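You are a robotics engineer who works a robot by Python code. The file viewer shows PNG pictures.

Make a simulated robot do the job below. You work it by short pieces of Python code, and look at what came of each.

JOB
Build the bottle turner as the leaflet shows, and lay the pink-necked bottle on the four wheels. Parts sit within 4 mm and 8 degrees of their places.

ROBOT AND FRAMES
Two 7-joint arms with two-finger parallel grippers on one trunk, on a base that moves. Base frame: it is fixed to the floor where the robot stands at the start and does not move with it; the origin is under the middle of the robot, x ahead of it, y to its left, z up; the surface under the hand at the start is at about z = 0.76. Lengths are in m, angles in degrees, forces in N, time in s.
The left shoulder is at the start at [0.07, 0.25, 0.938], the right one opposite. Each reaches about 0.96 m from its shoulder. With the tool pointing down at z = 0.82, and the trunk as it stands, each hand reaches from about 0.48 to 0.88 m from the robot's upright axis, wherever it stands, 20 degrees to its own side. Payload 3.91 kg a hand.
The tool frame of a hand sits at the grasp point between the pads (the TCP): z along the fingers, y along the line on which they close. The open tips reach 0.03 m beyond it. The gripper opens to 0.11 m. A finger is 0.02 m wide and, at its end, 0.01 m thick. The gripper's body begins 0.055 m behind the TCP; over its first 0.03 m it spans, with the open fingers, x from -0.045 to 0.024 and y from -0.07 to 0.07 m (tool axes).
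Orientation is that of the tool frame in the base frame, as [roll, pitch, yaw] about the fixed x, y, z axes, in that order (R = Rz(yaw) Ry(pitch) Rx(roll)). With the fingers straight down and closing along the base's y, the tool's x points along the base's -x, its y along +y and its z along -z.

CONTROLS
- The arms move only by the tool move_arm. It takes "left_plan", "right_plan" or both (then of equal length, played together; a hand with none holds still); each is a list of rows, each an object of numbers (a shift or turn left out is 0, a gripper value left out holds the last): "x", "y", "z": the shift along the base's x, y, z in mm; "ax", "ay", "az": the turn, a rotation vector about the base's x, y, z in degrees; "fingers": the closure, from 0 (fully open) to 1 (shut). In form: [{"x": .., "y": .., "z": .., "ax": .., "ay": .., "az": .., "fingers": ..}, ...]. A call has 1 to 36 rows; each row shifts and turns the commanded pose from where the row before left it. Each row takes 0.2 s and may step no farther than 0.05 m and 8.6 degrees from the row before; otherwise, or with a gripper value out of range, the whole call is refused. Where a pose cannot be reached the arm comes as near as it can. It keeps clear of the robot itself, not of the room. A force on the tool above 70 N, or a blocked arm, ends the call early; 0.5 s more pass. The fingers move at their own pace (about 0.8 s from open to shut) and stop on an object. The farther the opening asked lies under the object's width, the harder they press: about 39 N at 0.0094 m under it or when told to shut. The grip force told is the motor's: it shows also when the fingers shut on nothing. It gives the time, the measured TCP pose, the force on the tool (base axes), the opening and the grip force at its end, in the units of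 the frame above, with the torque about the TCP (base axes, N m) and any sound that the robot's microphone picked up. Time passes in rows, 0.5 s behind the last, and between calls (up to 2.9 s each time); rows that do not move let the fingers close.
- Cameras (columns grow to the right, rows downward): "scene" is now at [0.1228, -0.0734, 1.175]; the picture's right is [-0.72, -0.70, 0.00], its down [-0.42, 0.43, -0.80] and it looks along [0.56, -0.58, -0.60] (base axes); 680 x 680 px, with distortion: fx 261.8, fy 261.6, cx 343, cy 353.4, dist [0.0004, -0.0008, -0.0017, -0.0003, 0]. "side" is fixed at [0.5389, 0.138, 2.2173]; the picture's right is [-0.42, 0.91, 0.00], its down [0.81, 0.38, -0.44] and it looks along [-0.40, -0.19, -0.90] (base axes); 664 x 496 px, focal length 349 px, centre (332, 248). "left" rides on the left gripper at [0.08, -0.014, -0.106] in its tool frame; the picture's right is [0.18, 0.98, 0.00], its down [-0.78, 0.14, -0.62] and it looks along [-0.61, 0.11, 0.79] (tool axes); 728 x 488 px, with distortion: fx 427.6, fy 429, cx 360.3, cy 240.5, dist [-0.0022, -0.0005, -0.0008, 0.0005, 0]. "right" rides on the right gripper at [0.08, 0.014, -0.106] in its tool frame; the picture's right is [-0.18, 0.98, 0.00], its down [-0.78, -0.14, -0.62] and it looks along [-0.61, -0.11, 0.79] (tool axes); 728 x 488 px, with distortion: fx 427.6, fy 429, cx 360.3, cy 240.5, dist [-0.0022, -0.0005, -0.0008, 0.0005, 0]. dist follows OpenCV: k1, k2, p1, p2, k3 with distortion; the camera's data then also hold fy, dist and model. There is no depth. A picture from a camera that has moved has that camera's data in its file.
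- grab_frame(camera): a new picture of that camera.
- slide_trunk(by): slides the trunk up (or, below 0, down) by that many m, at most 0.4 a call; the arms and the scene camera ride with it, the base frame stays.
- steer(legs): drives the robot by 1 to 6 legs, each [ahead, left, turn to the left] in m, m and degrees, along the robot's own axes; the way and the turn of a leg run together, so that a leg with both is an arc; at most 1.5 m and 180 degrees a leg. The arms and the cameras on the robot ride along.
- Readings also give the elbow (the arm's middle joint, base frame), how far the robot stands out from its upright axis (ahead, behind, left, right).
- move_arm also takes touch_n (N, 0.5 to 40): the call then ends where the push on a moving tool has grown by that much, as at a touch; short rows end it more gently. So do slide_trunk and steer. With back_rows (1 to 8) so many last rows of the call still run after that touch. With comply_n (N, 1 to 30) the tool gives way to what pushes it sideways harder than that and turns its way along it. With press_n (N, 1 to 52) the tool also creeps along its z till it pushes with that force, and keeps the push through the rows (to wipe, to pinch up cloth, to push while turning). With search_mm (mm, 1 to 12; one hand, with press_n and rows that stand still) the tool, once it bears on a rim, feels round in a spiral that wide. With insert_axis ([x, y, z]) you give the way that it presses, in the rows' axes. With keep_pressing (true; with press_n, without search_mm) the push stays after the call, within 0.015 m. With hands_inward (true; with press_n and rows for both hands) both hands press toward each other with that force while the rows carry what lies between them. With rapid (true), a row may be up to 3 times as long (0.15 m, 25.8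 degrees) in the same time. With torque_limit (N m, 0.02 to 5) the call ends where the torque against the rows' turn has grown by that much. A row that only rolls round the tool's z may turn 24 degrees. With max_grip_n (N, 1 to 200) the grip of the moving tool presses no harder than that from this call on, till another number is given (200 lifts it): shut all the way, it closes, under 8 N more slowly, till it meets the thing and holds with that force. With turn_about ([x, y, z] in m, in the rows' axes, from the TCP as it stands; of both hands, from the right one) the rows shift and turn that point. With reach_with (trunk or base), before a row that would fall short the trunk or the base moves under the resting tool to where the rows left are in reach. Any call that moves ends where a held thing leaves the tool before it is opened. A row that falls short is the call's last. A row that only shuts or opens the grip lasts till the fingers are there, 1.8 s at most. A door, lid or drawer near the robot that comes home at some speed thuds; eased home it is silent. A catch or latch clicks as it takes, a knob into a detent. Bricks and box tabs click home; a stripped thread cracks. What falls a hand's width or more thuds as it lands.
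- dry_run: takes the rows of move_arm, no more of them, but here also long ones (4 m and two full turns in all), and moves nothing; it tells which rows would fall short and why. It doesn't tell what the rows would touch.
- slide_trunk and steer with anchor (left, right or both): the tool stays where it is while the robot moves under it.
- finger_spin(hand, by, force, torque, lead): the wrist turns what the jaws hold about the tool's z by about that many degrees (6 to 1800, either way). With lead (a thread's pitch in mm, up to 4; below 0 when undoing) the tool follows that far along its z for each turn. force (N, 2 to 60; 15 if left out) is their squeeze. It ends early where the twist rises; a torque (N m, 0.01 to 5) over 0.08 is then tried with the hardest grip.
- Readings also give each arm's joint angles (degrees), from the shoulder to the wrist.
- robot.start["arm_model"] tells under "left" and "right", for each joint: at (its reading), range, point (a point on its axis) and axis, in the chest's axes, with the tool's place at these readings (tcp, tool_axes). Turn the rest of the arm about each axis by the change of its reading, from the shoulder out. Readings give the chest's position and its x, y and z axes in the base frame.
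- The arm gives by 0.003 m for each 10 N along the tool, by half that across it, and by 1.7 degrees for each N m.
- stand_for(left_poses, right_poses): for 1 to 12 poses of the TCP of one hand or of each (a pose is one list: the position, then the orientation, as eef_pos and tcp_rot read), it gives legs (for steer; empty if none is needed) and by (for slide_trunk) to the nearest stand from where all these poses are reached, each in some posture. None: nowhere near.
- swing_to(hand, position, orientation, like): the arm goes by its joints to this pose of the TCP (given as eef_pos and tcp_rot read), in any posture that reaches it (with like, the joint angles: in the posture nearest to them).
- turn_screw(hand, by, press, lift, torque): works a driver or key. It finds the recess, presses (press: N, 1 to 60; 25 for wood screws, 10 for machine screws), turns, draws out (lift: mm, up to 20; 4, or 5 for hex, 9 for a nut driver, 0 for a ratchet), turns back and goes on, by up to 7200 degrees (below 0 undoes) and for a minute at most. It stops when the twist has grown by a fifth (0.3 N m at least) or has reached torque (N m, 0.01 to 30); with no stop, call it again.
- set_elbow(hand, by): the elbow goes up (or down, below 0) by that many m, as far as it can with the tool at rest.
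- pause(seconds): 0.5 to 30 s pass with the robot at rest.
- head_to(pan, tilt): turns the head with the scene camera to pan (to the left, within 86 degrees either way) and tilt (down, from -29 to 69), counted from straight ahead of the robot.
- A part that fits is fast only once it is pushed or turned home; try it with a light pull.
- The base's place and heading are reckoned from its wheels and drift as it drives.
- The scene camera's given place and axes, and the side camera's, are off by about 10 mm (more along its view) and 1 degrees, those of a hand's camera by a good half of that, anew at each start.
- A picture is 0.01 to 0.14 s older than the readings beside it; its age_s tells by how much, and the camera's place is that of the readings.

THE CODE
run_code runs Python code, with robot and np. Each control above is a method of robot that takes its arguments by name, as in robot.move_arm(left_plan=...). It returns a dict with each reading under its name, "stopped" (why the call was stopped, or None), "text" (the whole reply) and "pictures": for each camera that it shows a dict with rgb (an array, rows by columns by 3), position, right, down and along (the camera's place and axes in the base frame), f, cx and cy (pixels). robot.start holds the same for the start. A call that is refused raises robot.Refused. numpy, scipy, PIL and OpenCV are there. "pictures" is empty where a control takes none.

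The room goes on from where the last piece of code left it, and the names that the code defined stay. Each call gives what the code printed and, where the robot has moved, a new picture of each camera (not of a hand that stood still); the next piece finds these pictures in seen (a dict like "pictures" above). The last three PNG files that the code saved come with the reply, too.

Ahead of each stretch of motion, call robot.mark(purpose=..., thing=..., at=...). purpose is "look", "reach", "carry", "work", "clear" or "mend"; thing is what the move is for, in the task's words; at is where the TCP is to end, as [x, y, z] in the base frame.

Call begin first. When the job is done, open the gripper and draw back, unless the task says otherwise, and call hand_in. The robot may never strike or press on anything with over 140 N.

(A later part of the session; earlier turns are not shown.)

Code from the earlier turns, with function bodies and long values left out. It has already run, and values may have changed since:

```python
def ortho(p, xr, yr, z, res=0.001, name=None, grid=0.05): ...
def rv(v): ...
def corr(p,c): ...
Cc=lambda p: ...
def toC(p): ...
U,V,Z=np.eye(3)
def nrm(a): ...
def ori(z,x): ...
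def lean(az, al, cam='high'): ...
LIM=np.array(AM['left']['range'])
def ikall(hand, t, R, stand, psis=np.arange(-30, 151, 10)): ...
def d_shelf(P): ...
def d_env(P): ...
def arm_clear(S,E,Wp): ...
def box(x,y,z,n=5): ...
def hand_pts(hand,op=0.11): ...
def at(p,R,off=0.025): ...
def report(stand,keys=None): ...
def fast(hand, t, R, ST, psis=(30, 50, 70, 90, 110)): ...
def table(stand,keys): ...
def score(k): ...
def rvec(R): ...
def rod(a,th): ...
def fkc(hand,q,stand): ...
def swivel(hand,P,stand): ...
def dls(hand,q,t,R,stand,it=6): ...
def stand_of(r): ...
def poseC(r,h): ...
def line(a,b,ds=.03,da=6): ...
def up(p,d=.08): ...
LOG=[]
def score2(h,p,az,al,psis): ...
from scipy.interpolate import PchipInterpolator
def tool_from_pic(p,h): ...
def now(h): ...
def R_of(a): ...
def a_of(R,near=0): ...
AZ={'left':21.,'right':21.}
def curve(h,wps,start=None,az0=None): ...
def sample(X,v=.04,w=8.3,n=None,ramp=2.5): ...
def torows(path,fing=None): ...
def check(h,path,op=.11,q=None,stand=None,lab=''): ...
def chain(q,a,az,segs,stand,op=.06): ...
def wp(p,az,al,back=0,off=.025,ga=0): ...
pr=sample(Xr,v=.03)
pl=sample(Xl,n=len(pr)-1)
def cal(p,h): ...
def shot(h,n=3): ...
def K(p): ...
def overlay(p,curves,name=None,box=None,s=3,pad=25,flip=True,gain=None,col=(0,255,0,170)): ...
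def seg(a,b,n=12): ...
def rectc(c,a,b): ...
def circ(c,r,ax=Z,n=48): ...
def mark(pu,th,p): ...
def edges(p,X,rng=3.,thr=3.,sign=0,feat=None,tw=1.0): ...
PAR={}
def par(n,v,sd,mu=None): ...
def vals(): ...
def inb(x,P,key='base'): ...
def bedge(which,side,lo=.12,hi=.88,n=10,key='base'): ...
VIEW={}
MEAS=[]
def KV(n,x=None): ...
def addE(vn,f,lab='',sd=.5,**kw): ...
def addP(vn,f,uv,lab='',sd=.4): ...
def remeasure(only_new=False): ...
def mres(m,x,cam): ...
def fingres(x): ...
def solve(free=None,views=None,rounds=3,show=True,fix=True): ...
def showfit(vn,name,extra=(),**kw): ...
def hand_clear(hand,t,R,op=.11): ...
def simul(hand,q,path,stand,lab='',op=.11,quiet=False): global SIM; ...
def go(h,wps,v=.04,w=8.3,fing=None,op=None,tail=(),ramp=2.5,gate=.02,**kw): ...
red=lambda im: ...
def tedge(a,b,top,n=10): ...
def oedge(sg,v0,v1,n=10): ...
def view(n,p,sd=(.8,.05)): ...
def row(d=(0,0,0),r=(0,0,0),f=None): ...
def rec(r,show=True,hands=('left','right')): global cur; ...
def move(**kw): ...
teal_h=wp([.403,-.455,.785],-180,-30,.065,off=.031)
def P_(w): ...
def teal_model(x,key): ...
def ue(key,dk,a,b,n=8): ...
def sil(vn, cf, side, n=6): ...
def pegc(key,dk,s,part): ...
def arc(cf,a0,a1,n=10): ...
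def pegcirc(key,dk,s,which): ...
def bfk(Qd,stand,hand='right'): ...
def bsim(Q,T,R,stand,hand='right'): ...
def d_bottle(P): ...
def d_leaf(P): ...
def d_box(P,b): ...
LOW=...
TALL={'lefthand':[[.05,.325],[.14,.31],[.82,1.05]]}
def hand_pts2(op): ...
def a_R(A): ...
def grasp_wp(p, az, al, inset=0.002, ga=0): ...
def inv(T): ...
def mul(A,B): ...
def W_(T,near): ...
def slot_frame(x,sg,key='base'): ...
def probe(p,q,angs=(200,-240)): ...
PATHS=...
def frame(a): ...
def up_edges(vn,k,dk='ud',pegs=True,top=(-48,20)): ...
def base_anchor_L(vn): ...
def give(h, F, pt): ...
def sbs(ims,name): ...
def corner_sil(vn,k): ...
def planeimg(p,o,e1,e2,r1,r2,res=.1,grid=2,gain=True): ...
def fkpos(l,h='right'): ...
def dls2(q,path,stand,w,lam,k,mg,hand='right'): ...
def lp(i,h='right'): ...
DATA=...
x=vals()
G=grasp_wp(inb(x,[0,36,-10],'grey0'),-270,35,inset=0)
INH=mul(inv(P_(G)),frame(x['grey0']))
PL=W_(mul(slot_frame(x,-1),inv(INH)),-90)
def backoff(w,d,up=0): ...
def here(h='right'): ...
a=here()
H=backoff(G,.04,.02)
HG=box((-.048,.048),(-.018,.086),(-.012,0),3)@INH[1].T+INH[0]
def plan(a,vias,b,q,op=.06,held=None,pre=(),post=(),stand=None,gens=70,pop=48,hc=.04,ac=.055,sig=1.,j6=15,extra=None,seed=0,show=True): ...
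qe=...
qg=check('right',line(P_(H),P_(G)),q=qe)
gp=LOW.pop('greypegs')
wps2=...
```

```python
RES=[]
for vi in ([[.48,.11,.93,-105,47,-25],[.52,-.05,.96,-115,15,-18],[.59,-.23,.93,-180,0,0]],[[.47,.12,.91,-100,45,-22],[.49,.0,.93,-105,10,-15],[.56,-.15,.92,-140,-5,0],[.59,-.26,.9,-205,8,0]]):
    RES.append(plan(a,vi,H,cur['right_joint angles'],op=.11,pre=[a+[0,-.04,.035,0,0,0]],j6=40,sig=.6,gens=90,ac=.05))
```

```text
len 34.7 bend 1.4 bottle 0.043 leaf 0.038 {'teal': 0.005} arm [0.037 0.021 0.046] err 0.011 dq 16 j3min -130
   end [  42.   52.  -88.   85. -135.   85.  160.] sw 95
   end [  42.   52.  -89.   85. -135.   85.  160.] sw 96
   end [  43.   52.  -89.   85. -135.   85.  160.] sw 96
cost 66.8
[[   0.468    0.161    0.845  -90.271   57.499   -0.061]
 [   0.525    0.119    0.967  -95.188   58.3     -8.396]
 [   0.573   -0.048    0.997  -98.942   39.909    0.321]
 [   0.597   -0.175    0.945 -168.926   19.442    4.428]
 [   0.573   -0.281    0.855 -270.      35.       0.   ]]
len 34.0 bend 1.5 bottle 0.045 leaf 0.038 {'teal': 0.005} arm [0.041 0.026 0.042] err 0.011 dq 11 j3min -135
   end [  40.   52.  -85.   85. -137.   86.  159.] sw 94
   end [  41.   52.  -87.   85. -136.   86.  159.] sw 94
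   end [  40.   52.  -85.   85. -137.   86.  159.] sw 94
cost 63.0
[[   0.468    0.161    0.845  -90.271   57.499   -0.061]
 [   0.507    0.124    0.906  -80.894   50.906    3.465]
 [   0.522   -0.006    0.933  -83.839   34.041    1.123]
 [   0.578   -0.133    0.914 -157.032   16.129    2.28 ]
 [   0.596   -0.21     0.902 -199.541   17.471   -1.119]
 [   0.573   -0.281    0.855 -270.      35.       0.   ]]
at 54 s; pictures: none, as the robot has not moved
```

```python
def trace(wps,op=.11,q=None,start=None,az0=None,stand=None,step=2):
    p=sample(curve('right',wps,start,az0)); check('right',p,op,q=q,stand=stand); s=stand or stand_of(cur)
    for i,qq in list(enumerate(SIM['Q']))[::step]:
        P=fkc('right',qq[:7],s)[2]; print(i,p[i+1][0].round(2),qq.round().astype(int),'%.3f'%arm_clear(P[1],P[3],P[5]))
    return p
p=trace(RES[1][0])
s2=stand_of(cur)[:3]+[1.495]; q=cur['right_joint angles']
for z in np.linspace(1.44,1.495,4): q,e=dls('right',q,*P_(a),s2[:3]+[z])
print(q)
RES.append(plan(a,RES[1][0][1:-1],H,q,op=.11,pre=[a+[0,-.04,.035,0,0,0]],j6=40,sig=.6,gens=70,ac=.06,stand=s2))
for k in (PL,wp([.622,-.152,.775],-80,45),wp([.637,-.408,.775],-110,45),wp([.489,0,.842],-90,-45)): print(fast('right',*P_(k),np.array([s2]))[3])
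```

```text
r n=33   [  40   52  -85   85 -137   86  159] sw 93 arm 0.037 hand 0.038@9 err 0.000
0 [0.47 0.19 0.82] [  55   19 -125   72  -94  -18  -20  116] 0.046
2 [0.48 0.15 0.87] [  61   28 -125   85  -93  -14  -25  117] 0.052
4 [0.51 0.1  0.92] [  75   32 -135   92 -102   -8  -14  126] 0.055
6 [0.52 0.02 0.93] [  74   44 -128  100 -102    8  -19  118] 0.074
8 [ 0.53 -0.04  0.93] [  71   52 -122  104 -119   21   -2  112] 0.062
10 [ 0.55 -0.07  0.93] [  65   56 -114  106 -132   31   18  107] 0.052
12 [ 0.56 -0.09  0.92] [  61   57 -108  106 -138   40   35  104] 0.049
14 [ 0.57 -0.11  0.92] [  58   57 -105  105 -140   46   50  102] 0.048
16 [ 0.58 -0.13  0.91] [  56   57 -101  104 -141   51   64  100] 0.048
18 [ 0.59 -0.16  0.91] [  53   59  -98  103 -141   53   77  100] 0.047
20 [ 0.59 -0.19  0.91] [  50   61  -96  102 -142   54   90   99] 0.048
22 [ 0.6  -0.21  0.9 ] [  48   62  -93  101 -142   57  104   99] 0.048
24 [ 0.6  -0.23  0.89] [  45   61  -91   99 -143   62  118   98] 0.046
26 [ 0.59 -0.25  0.88] [  43   60  -89   97 -144   69  132   97] 0.042
28 [ 0.59 -0.27  0.87] [  41   57  -87   93 -142   76  145   96] 0.042
30 [ 0.58 -0.28  0.86] [  40   53  -86   88 -139   83  155   94] 0.044
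32 [ 0.57 -0.28  0.85] [  40   52  -85   85 -137   86  159   93] 0.045
[  50.4454    9.2995 -132.9334   54.0207 -103.2817  -26.319    -2.5106]
len 34.3 bend 1.0 bottle 0.044 leaf 0.038 {'teal': 0.005} arm [0.059 0.05  0.056] err 0.012 dq 12 j3min -140
   end [  52.   44. -112.   74. -126.   72.  166.] sw 113
   end [  53.   44. -114.   74. -124.   71.  166.] sw 115
   end [  53.   44. -113.   74. -125.   71.  166.] sw 113
cost 56.5
[[   0.468    0.161    0.845  -90.271   57.499   -0.061]
 [   0.491    0.123    0.884  -85.43    53.331   -2.494]
 [   0.519    0.017    0.95   -88.656   30.761   -4.212]
 [   0.573   -0.158    0.927 -158.432    3.795   -0.434]
 [   0.584   -0.197    0.911 -197.325    4.325    7.991]
 [   0.573   -0.281    0.855 -270.      35.       0.   ]]
[0.7308]
[0.7556]
[0.789]
[0.6987]
at 54 s; pictures: none, as the robot has not moved
```

```python
wps=RES[1][0]; p=sample(curve('right',wps)); t,R=p[-1]
d1=robot.dry_run(right_plan=torows(p)+[row(r=R[:,2]*100)])['text']; d2=robot.dry_run(right_plan=torows(p)+[row(r=R[:,2]*-140)]*2)['text']; print(d1,'\n',d2)
if 'row 34 (' in d1 and 'every row' in d2:
    mark('reach','grey upright',G); go('right',wps,tail=[{}]); R13=shot('right'); view('R13',R13)
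    def up_model(x,key,dk):
        w,h,pu,ph,rs,hs,ra,ha=x[dk]; C=[rectc([0,h/2,z],U*w,V*h/2) for z in (0,)]+[rectc([0,-9,0],U*30,V*9)]
        for s in (-1,1): C+=[circ([s*pu,ph,0],rs),circ([s*pu,ph,hs],rs),circ([s*pu,ph,ha],ra)]
        return [inb(x,c,key) for c in C]
    overlay(KV('R13'),up_model(vals(),'grey0','gd'),'a.png',s=4)
```

```text
right hand would fall short: row 34 (row 34: joint 5, 7 at its end (1 is at the shoulder); short by 0.001 m and 64.0 degrees; another posture of the arm reaches the last pose; with reach_with the robot looks for a place from which the rows are in reach) 
 every row is in reach
r n=33   [  40   52  -85   85 -137   86  159] sw 93 arm 0.037 hand 0.038@9 err 0.000
t 62.0 stop None
  right [ 0.572  -0.2804  0.8536] q [  41   52  -87   85 -136   85  159] sw 95 F [0.1 0.7 0. ] T [-0.   -0.02  0.  ] op 0.1098 0.1
  at [ 0.5717 -0.2813  0.8528] [-269.77   34.51    0.13] off mm [-1.3 -0.7 -1.8]
at 62 s; pictures: scene, right, side, a.png
```

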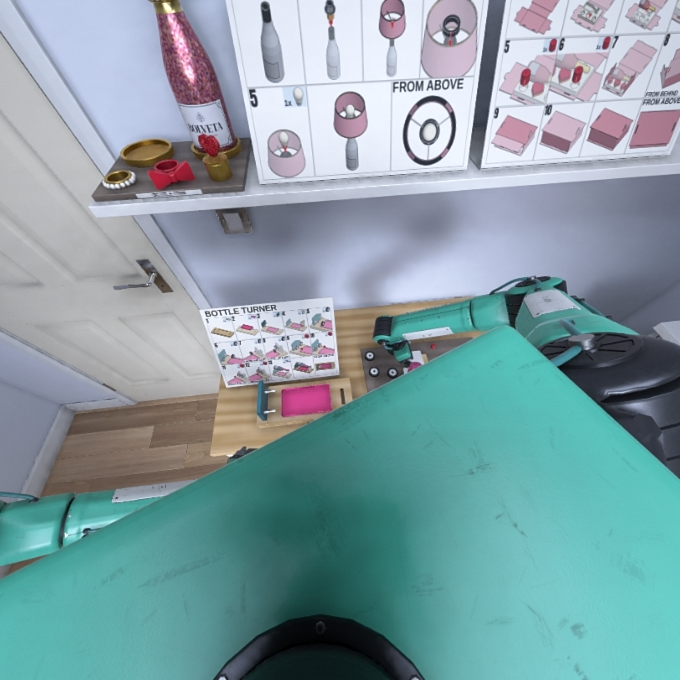

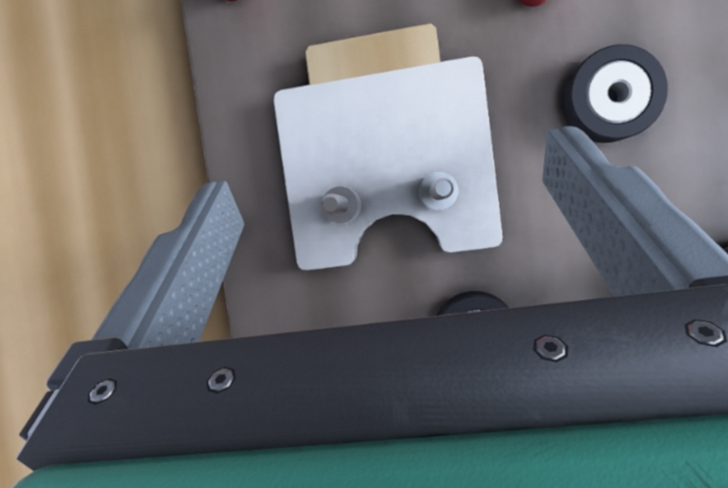

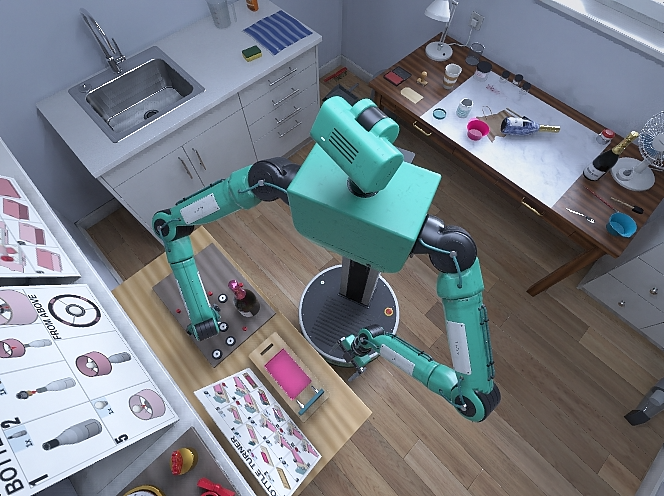

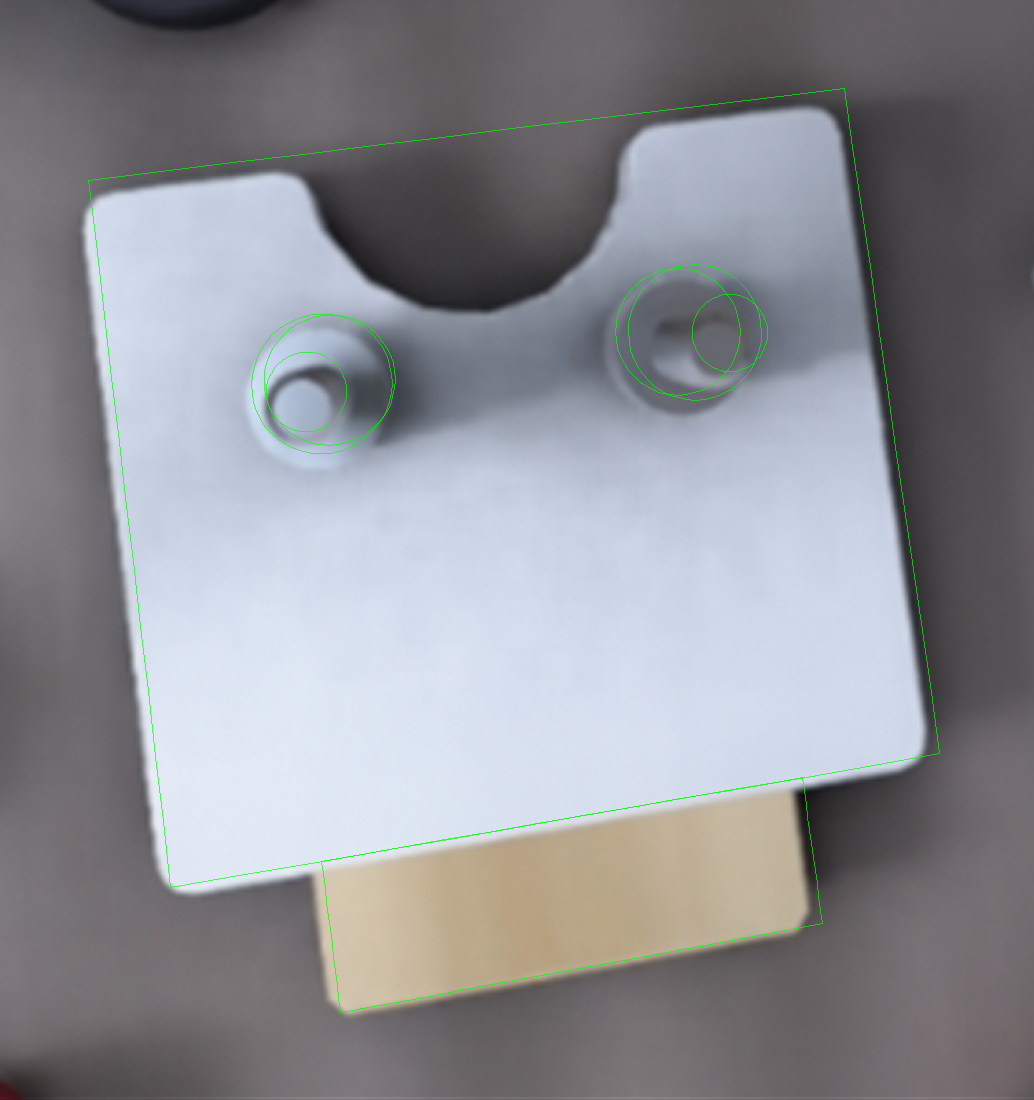

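```python
def grey_edges(vn,k,rng=5,tab=True):
    for s in (-1,1):
        addE(vn,ue(k,'gd',lambda d,s=s:[s*d[0],8,0],lambda d,s=s:[s*d[0],d[1]-8,0]),'s',rng=rng); addE(vn,ue(k,'gd',lambda d,s=s:[s*26,d[1],0],lambda d,s=s:[s*42,d[1],0],5),'top',rng=rng)
        if tab: addE(vn,ue(k,'tab',lambda d,s=s:[s*d[0],-5,0],lambda d,s=s:[s*d[0],-13,0],4),'ts',rng=rng)
    addE(vn,ue(k,'gd',lambda d:[-26,0,0],lambda d:[26,0,0]),'sh',rng=rng)
    if tab: addE(vn,ue(k,'tab',lambda d:[-26,-d[1],0],lambda d:[26,-d[1],0]),'tb',rng=rng)
grey_edges('R13','grey0'); addE('R13',arc(pegcirc('grey0','gd',-1,'tip'),0,330,12),'tip',rng=2)
solve(free=['grey0','gd','v_R13'],views=['R13'],rounds=4)
def tool_v(vn,x=None): x=x or vals(); p=VIEW[vn]; return tool_from_pic(corr(p,x['v_'+vn]),p['hand'])
x=vals(); G=grasp_wp(inb(x,[0,36,-9.8],'grey0'),-270+x['grey0'][3],35,inset=0); print(G)
r=go('right',[G],v=.02,tail=[{},dict(fingers=1.0)])
R14=shot('right'); view('R14',R14); overlay(KV('R14'),up_model(vals(),'grey0','gd'),'a.png',s=3)
```

```text
grey0 [ 571.92 -349.59  781.96    0.01] +- [0.76 0.77 0.44 0.08]
gd [48.03 84.67 21.98 56.8   8.   13.4   4.06 35.65] +- [0.12 0.22 0.13 0.19 0.05 0.3  0.04 0.3 ]
v_R13 [-0.16  0.17 -0.08  0.01 -0.   -0.  ] +- 
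R13:s[8] -0.0/0.1; R13:top[5] 0.1/0.1; R13:ts[4] -0.2/0.0; R13:s[8] -0.0/0.0; R13:top[5] 0.0/0.1; R13:ts[4] 0.1/0.1; R13:sh[8] -0.3/0.1; R13:tb[8] 0.3/0.1; R13:tip[11] -0.4/0.6
[   0.5719   -0.3044    0.802  -269.9887   35.        0.    ]
r n=5    [  38   49  -88   75 -137   78  158] sw 97 arm 0.044 hand 0.048@0 err 0.000
t 64.3 stop None
  right [ 0.5737 -0.3032  0.8024] q [  38   48  -88   75 -137   79  158] sw 97 F [-0.9  0.2  3.7] T [-0.21  0.24 -0.08] op 0.0949 39.2
  at [ 0.5718 -0.3036  0.801 ] [-270.04   35.08   -0.04] off mm [-0.1  0.9 -1. ]
at 64 s; pictures: scene, right, side, a.png
```

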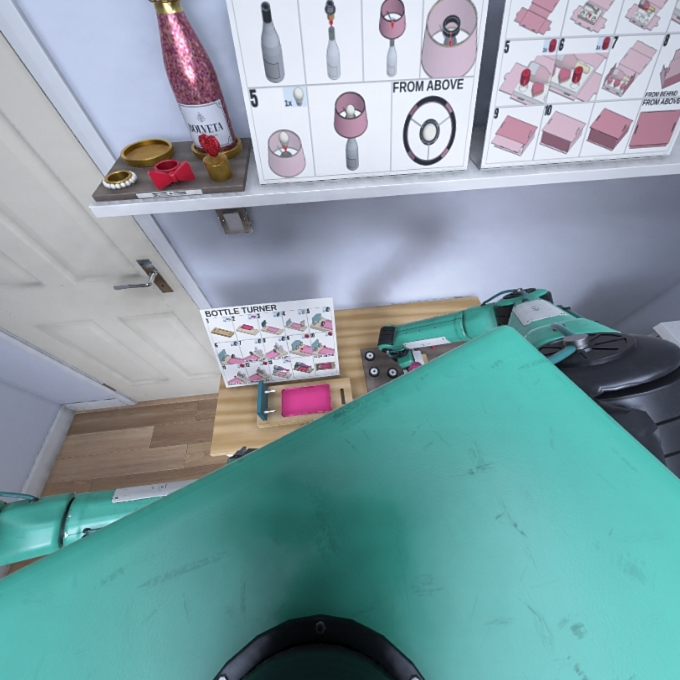

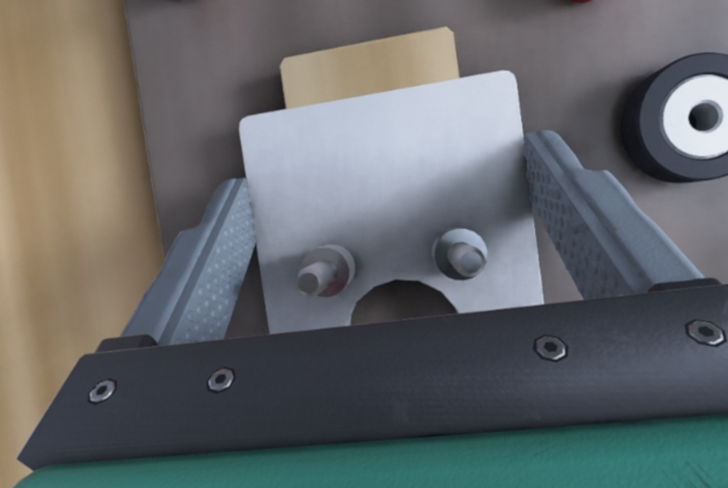

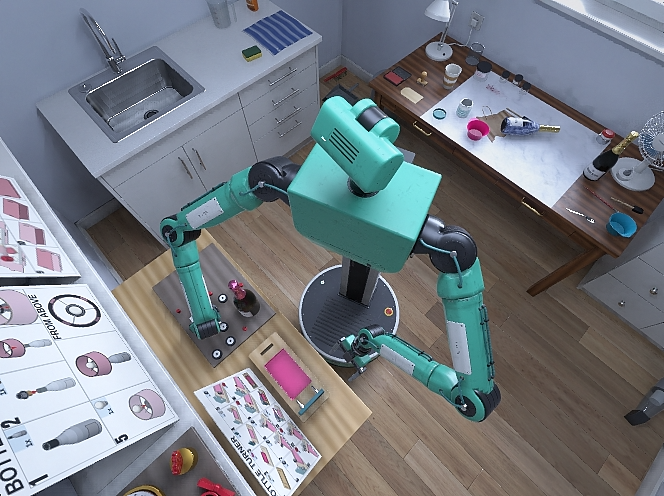

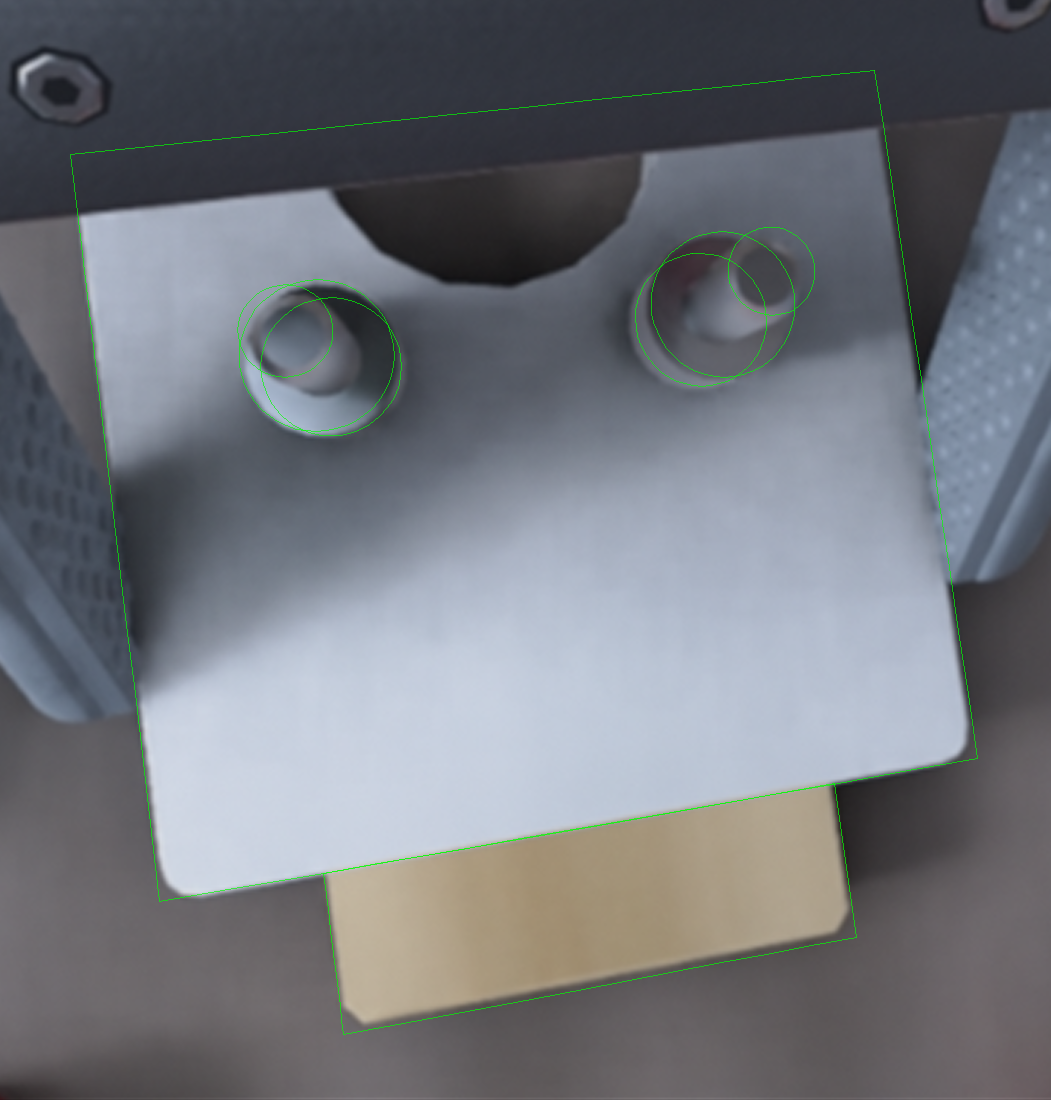

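```python
LOW.pop('greypegs'); HELD=HG
x=vals(); INH=mul(inv(P_(G)),frame(x['grey0'])); PL=W_(mul(slot_frame(x,-1),inv(INH)),-90)
a=here(); wps,qe=plan(a,wps2[1:4],PL+[0,0,.026,0,0,0],cur['right_joint angles'],op=.1,held=HG,pre=[a+[0,0,.035,0,0,0]],post=[PL+[0,0,.045,0,0,0]],j6=40,sig=.5,gens=40,ac=.045)
mark('carry','grey upright',PL); go('right',wps,tail=[{},{}],gate=.025)
R15=shot('right'); L12=shot('left'); view('R15',R15); view('L12',L12)
T=mul(tool_from_pic(R15,'right'),INH); par('grey1',np.r_[T[0]*1000,rvec(T[1]@np.stack([-U,Z,V],1).T),-1],np.array([3,3,3,2,2,2,.001]))
x=vals(); M=up_model(x,'grey1','gd')+[bedge('SR',s_,0,1)(x) for s_ in 'lrfn']
overlay(KV('R15'),M,'a.png',s=3); overlay(KV('L12'),M,'b.png',box=(0,110,160,280),s=6)
```

```text
len 28.2 bend 1.2 bottle 0.041 leaf 0.040 {} arm [0.044 0.045 0.041] err 0.000 dq 7 j3min -121
   end [  58.    7. -121.   65. -106.  103.    5.] sw 111
   end [  60.    6. -126.   65. -101.  100.    6.] sw 116
   end [  56.    8. -117.   65. -110.  105.    4.] sw 107
cost 32.7
[[   0.572   -0.304    0.836 -270.036   35.082   -0.043]
 [   0.587   -0.261    0.871 -227.434   19.126    0.166]
 [   0.529   -0.148    0.898 -159.085   -6.219   -4.888]
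 [   0.494   -0.088    0.906 -120.682  -30.711   -1.502]
 [   0.468   -0.002    0.875  -90.172  -55.       0.   ]
 [   0.468   -0.002    0.856  -90.172  -55.       0.   ]]
r n=29   [  58    7 -121   65 -105  103    5] sw 111 arm 0.043 hand 0.038@19 err 0.000
t 71.5 stop None
  right [ 0.4692 -0.0018  0.8564] q [  58    7 -121   65 -106  103    5] sw 111 F [-0.2 -0.1 -1. ] T [-0.   -0.02  0.01] op 0.0949 38.8
  at [ 0.4671 -0.0027  0.8548] [-90.34 -54.97  -0.  ] off mm [-0.9 -0.4 -1.1]
at 71 s; pictures: scene, right, side, a.png, b.png
```

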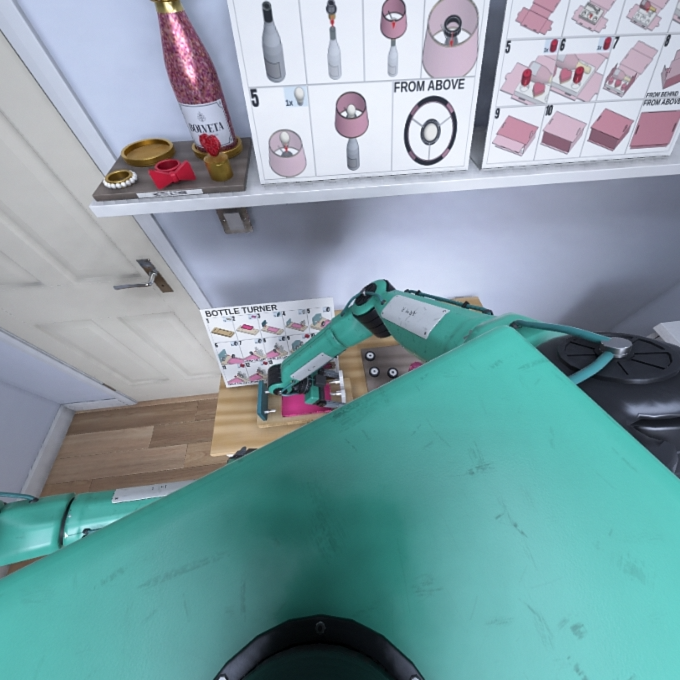

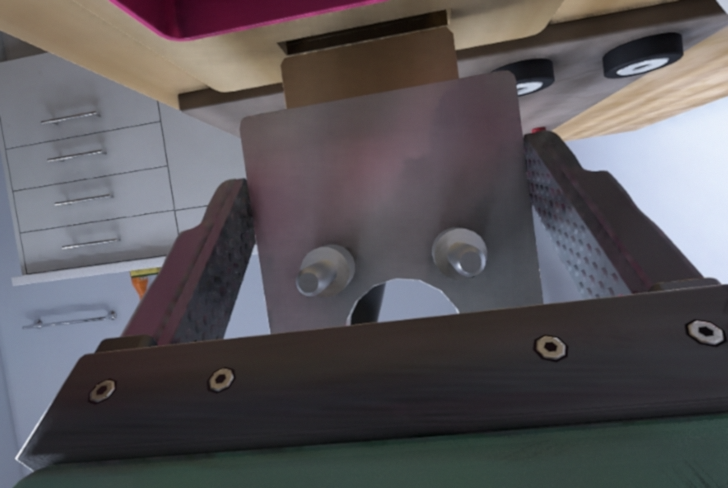

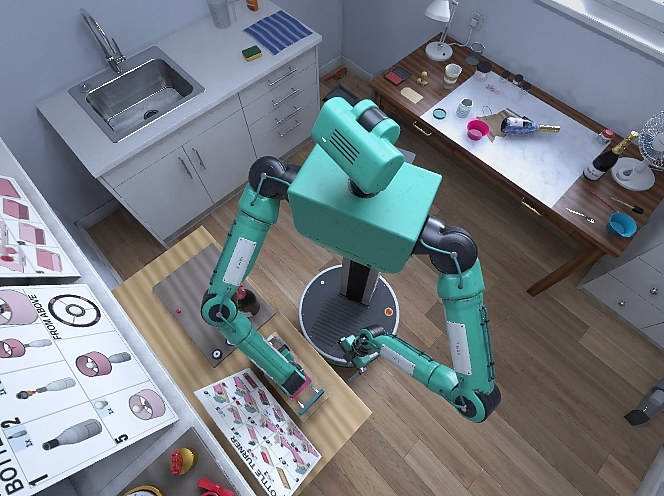

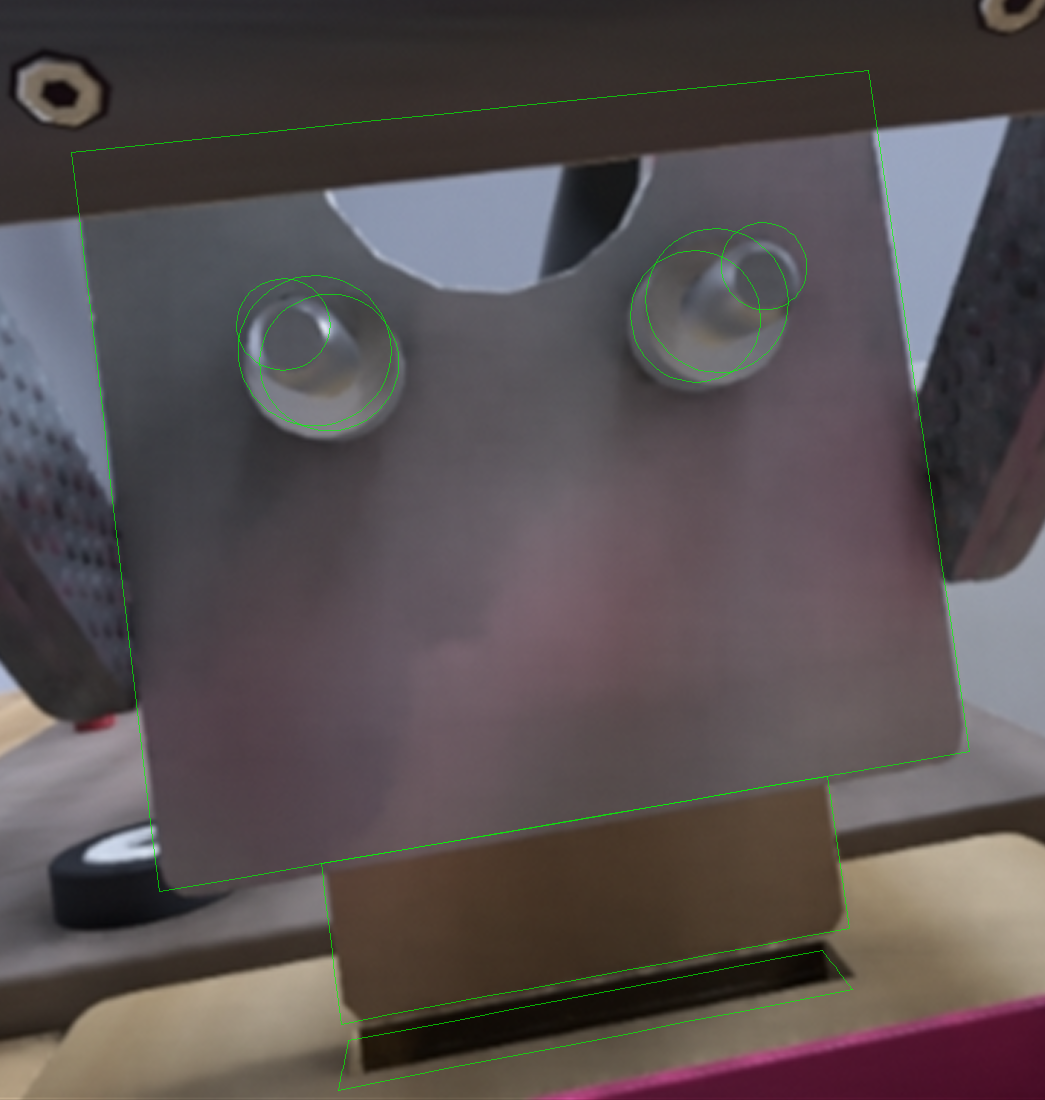

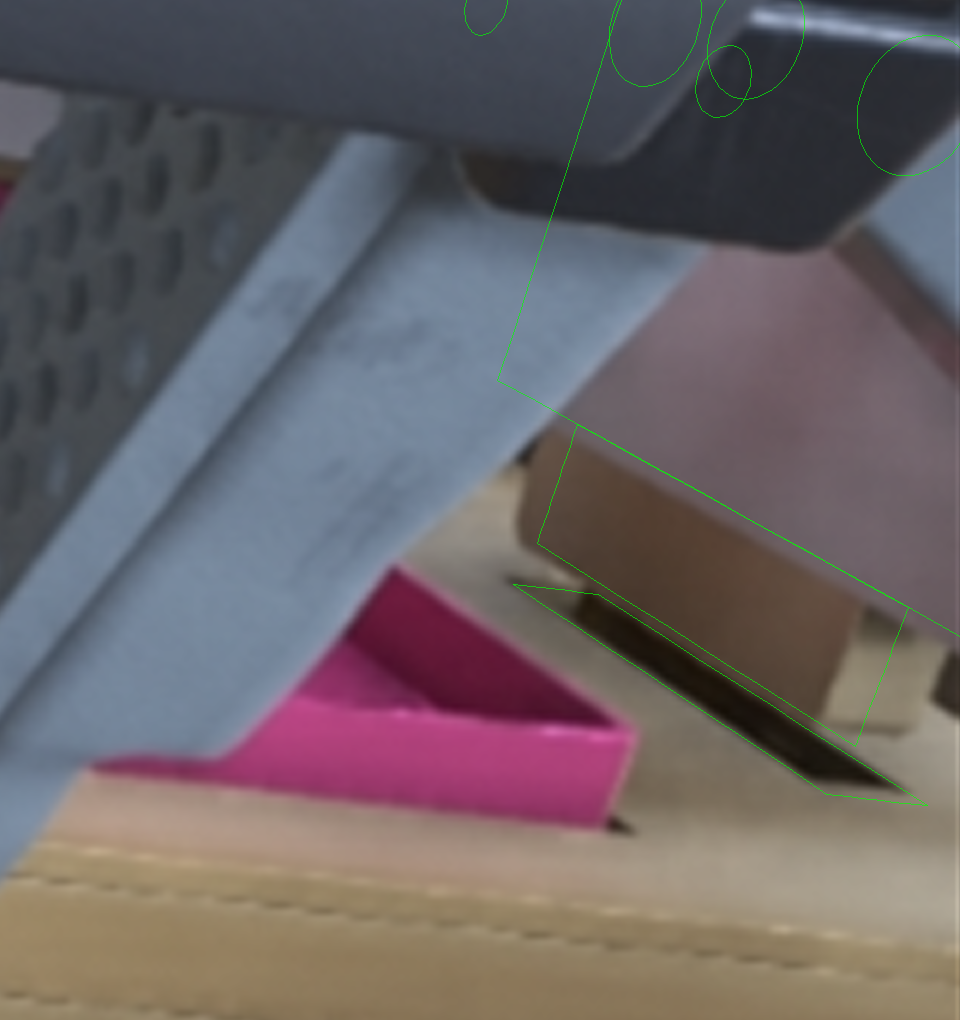

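```python
par('base2',PAR['base'][0],np.array([1.5,1.5,.01,.4])); BK='base2'
fl=lambda x_,y_: ((959-x_)/6,110+(1019-y_)/6)
def slotc(su,sv,side=-1,key='base2'): return lambda x: inb(x,[su*x['bdim'][1],side*x['bdim'][0]+sv*x['bdim'][2],0],key)
addP('L12',slotc(1,1),fl(505,577),sd=1.5); addP('L12',slotc(-1,1),fl(815,778),sd=1); addP('L12',slotc(-1,-1),fl(908,789),sd=1)
addP('L12',lambda x: inb(x,[30,0,0],'grey1'),fl(864,600),sd=1.5)
addP('R15',slotc(1,1),(447,9.5),sd=1.5); addP('R15',slotc(-1,1),(277,42.5),sd=1.5)
F=['base2','grey1','v_R15','v_L12']; solve(free=F,views=['R15','L12'],rounds=1,show=False,fix=False)
k='grey1'
for s in (-1,1):
    addE('R15',ue(k,'gd',lambda d,s=s:[s*d[0],58,0],lambda d,s=s:[s*d[0],74,0]),'s',rng=3); addE('R15',ue(k,'gd',lambda d,s=s:[s*d[0],24,0],lambda d,s=s:[s*d[0],44,0]),'s2',rng=2,sd=1); addE('R15',ue(k,'tab',lambda d,s=s:[s*d[0],-3,0],lambda d,s=s:[s*d[0],-13,0],6),'ts',rng=3)
addE('R15',ue(k,'gd',lambda d:[-26,0,0],lambda d:[26,0,0]),'sh',rng=4,thr=1.5); addE('R15',ue(k,'tab',lambda d:[-26,-d[1],0],lambda d:[26,-d[1],0]),'tb',rng=2)
for s_ in 'lr': addE('R15',bedge('SR',s_,key=BK),'SR'+s_,rng=2)
addE('R15',bedge('SR','n',.25,.75,4,key=BK),'SRn',rng=2)
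addE('R15',bedge('R','r',.15,.8,key=BK),'Rr',rng=.5,sd=100)
addE('L12',bedge('SR','l',.05,.7,key=BK),'SRl',rng=2); addE('L12',bedge('SR','n',.3,.7,4,key=BK),'SRn',rng=2); addE('L12',bedge('SR','r',.04,.14,3,key=BK),'SRr',rng=2)
addE('L12',ue(k,'tab',lambda d:[-26,-d[1],0],lambda d:[26,-d[1],0]),'tb',rng=2); addE('L12',ue(k,'gd',lambda d:[-24,0,0],lambda d:[26,0,0]),'sh',rng=2,thr=1.5)
for s in (-1,1): addE('L12',ue(k,'tab',lambda d,s=s:[s*d[0],-4,0],lambda d,s=s:[s*d[0],-14,0],5),'ts',rng=2)
addE('L12',ue(k,'tab',lambda d:[d[0],-6,-12],lambda d:[d[0],-14,-12],4),'tsb',rng=2)
addE('L12',bedge('R','n',.05,.35,key=BK),'Rn'); addE('L12',bedge('R','n',.75,.95,key=BK),'Rn2'); addE('L12',lambda x: inb(x,seg([-55,x['bout'][1],0],[55,x['bout'][1],0]),BK),'ol',rng=3,sd=1)
solve(free=F,views=['R15','L12'],rounds=4,fix=False)
x=vals(); print('tab end',(inb(x,[0,-18,-6],k)-inb(x,[0,-x['bdim'][0],0],BK))*1000,x[k][3:6]-[0,0,x[BK][3]])
showfit('R15','a.png',s=3,gain=.7,extra=[arc(pegcirc(k,'gd',s,w),0,360,24)(x) for s in(-1,1) for w in('tip','sb')]); showfit('L12','b.png',box=(0,110,160,280),s=6)
```

```text
base2 [467.97 104.43 784.72  -0.09] +- [0.58 0.57 0.01 0.14]
grey1 [468.07 -21.87 808.02   0.26   0.24  -0.67  -1.  ] +- [0.56 0.57 0.12 0.22 0.08 0.28 0.  ]
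v_R15 [ 1.02 -0.19 -1.85 -0.01  0.01  0.01] +- 
v_L12 [-1.46 -1.1  -0.97  0.03 -0.05  0.01] +- 
L12:[2] 0.7/0.1; L12:[2] 0.0/0.6; L12:[2] -0.6/0.0; L12:[2] -0.1/0.1; R15:[2] 0.6/2.0; R15:[2] -0.7/0.3; R15:s[8] 0.1/0.3; R15:s2[7] -0.1/0.8; R15:ts[6] 0.3/0.3; R15:s[8] -0.0/0.1; R15:s2[8] -0.1/0.7; R15:ts[6] -0.5/0.4; R15:sh[8] 0.6/0.1; R15:tb[8] -0.5/0.1; R15:SRl[10] -0.2/0.2; R15:SRr[10] 0.2/0.0; R15:SRn[4] 0.0/0.0; R15:Rr[0] 0.0/0.0; L12:SRl[10] -0.0/0.1; L12:SRn[4] 0.2/0.1; L12:SRr[3] 0.2/0.2; L12:tb[8] 0.2/0.2; L12:sh[8] -0.2/0.1; L12:ts[4] -0.0/0.9; L12:ts[5] 0.1/0.4; L12:tsb[2] -0.2/0.2; L12:Rn[10] 0.0/0.1; L12:Rn2[10] -0.1/0.1; L12:ol[11] 0.1/0.1
tab end [0.1602 1.329  5.2723] [ 0.2611  0.2356 -0.5855]
at 71 s; pictures: a.png, b.png
```

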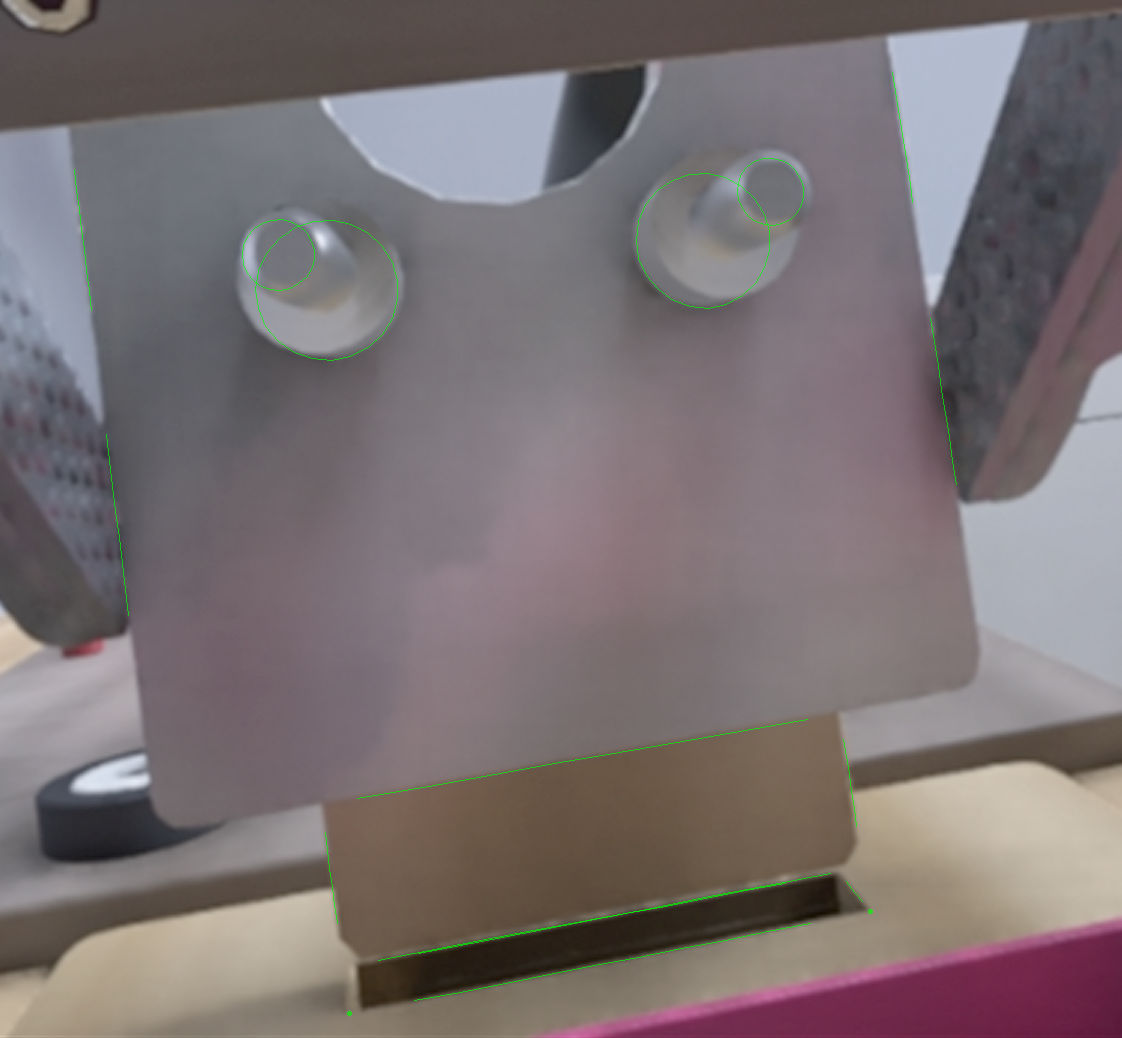

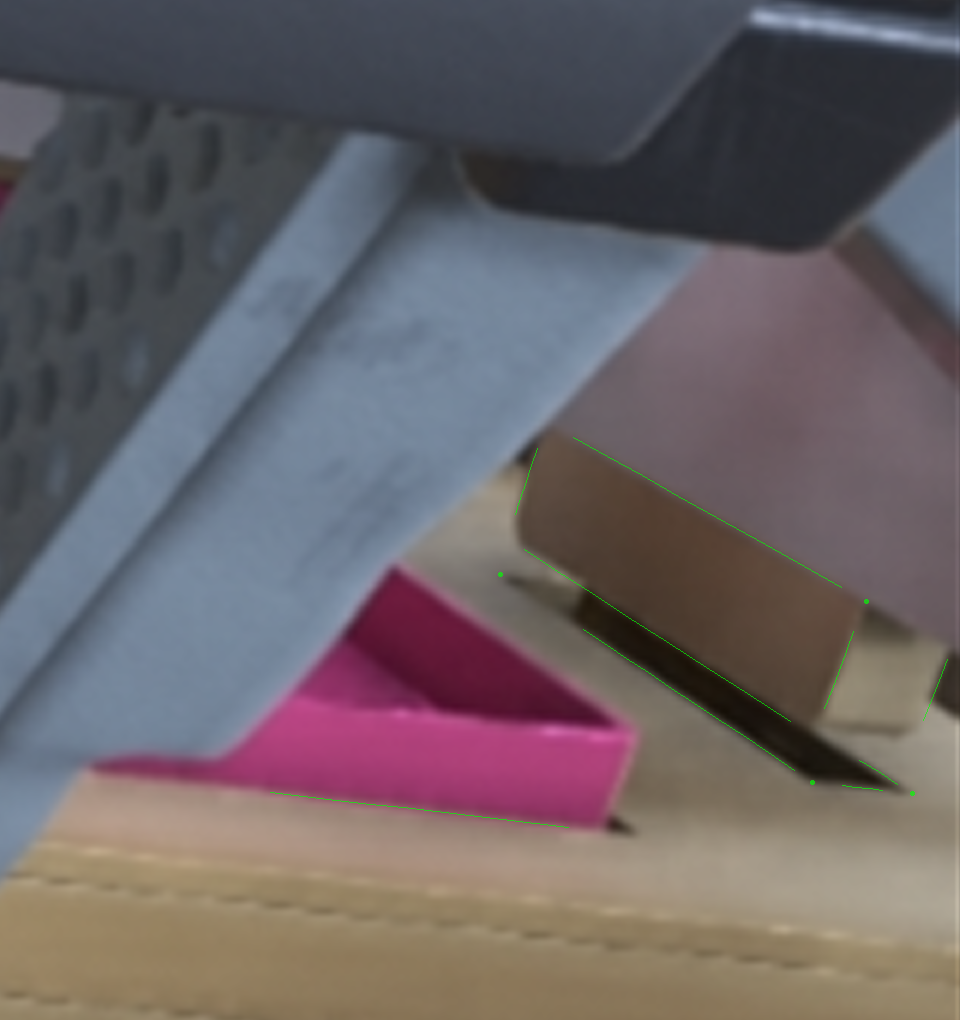

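```python
for m in MEAS: m['done']=True
def rowp(d,r,pt,h='right'):
    t,R=poseC(cur,h); lever=(t-np.array(pt))*1000; return row(np.array(d)+rv(r)@lever-lever,r)
z0=fkpos(cur)[2]
r=move(right_plan=[rowp([-.15,-1.2,-1.2],[-.1,-.2,.45],inb(x,[0,-18,-6],'grey1')),row([0,0,-1.5])]+[row([0,0,-1.3])]*4+[row([0,0,-2.5])]*8,touch_n=8)
print(now('right')[0],fkpos(cur)[2]-z0)
R16=shot('right'); L13=shot('left'); overlay(K(R16),[],'a.png',box=(200,0,560,200),s=4,gain=.7); overlay(K(L13),[],'b.png',box=(0,110,160,280),s=5)
```

```text
t 75.0 stop stopped in row 14 (right hand): the force on the tool changed by as much as was asked; the commanded pose now lies on the row's line, as far along as the tool got
  right [ 0.4702 -0.0038  0.8327] q [  56    6 -122   60 -107  101    3] sw 112 F [-0.   2.  -1.2] T [ 0.14 -0.01 -0.04] op 0.0949 38.9
  {'stopped in row 14 (right hand)': "the force on the tool changed by as much as was asked; the commanded pose now lies on the row's line, as far along as the tool got"}
[ 0.4684 -0.0037  0.8313] -0.023308920394329857
at 75 s; pictures: scene, right, side, a.png, b.png
```

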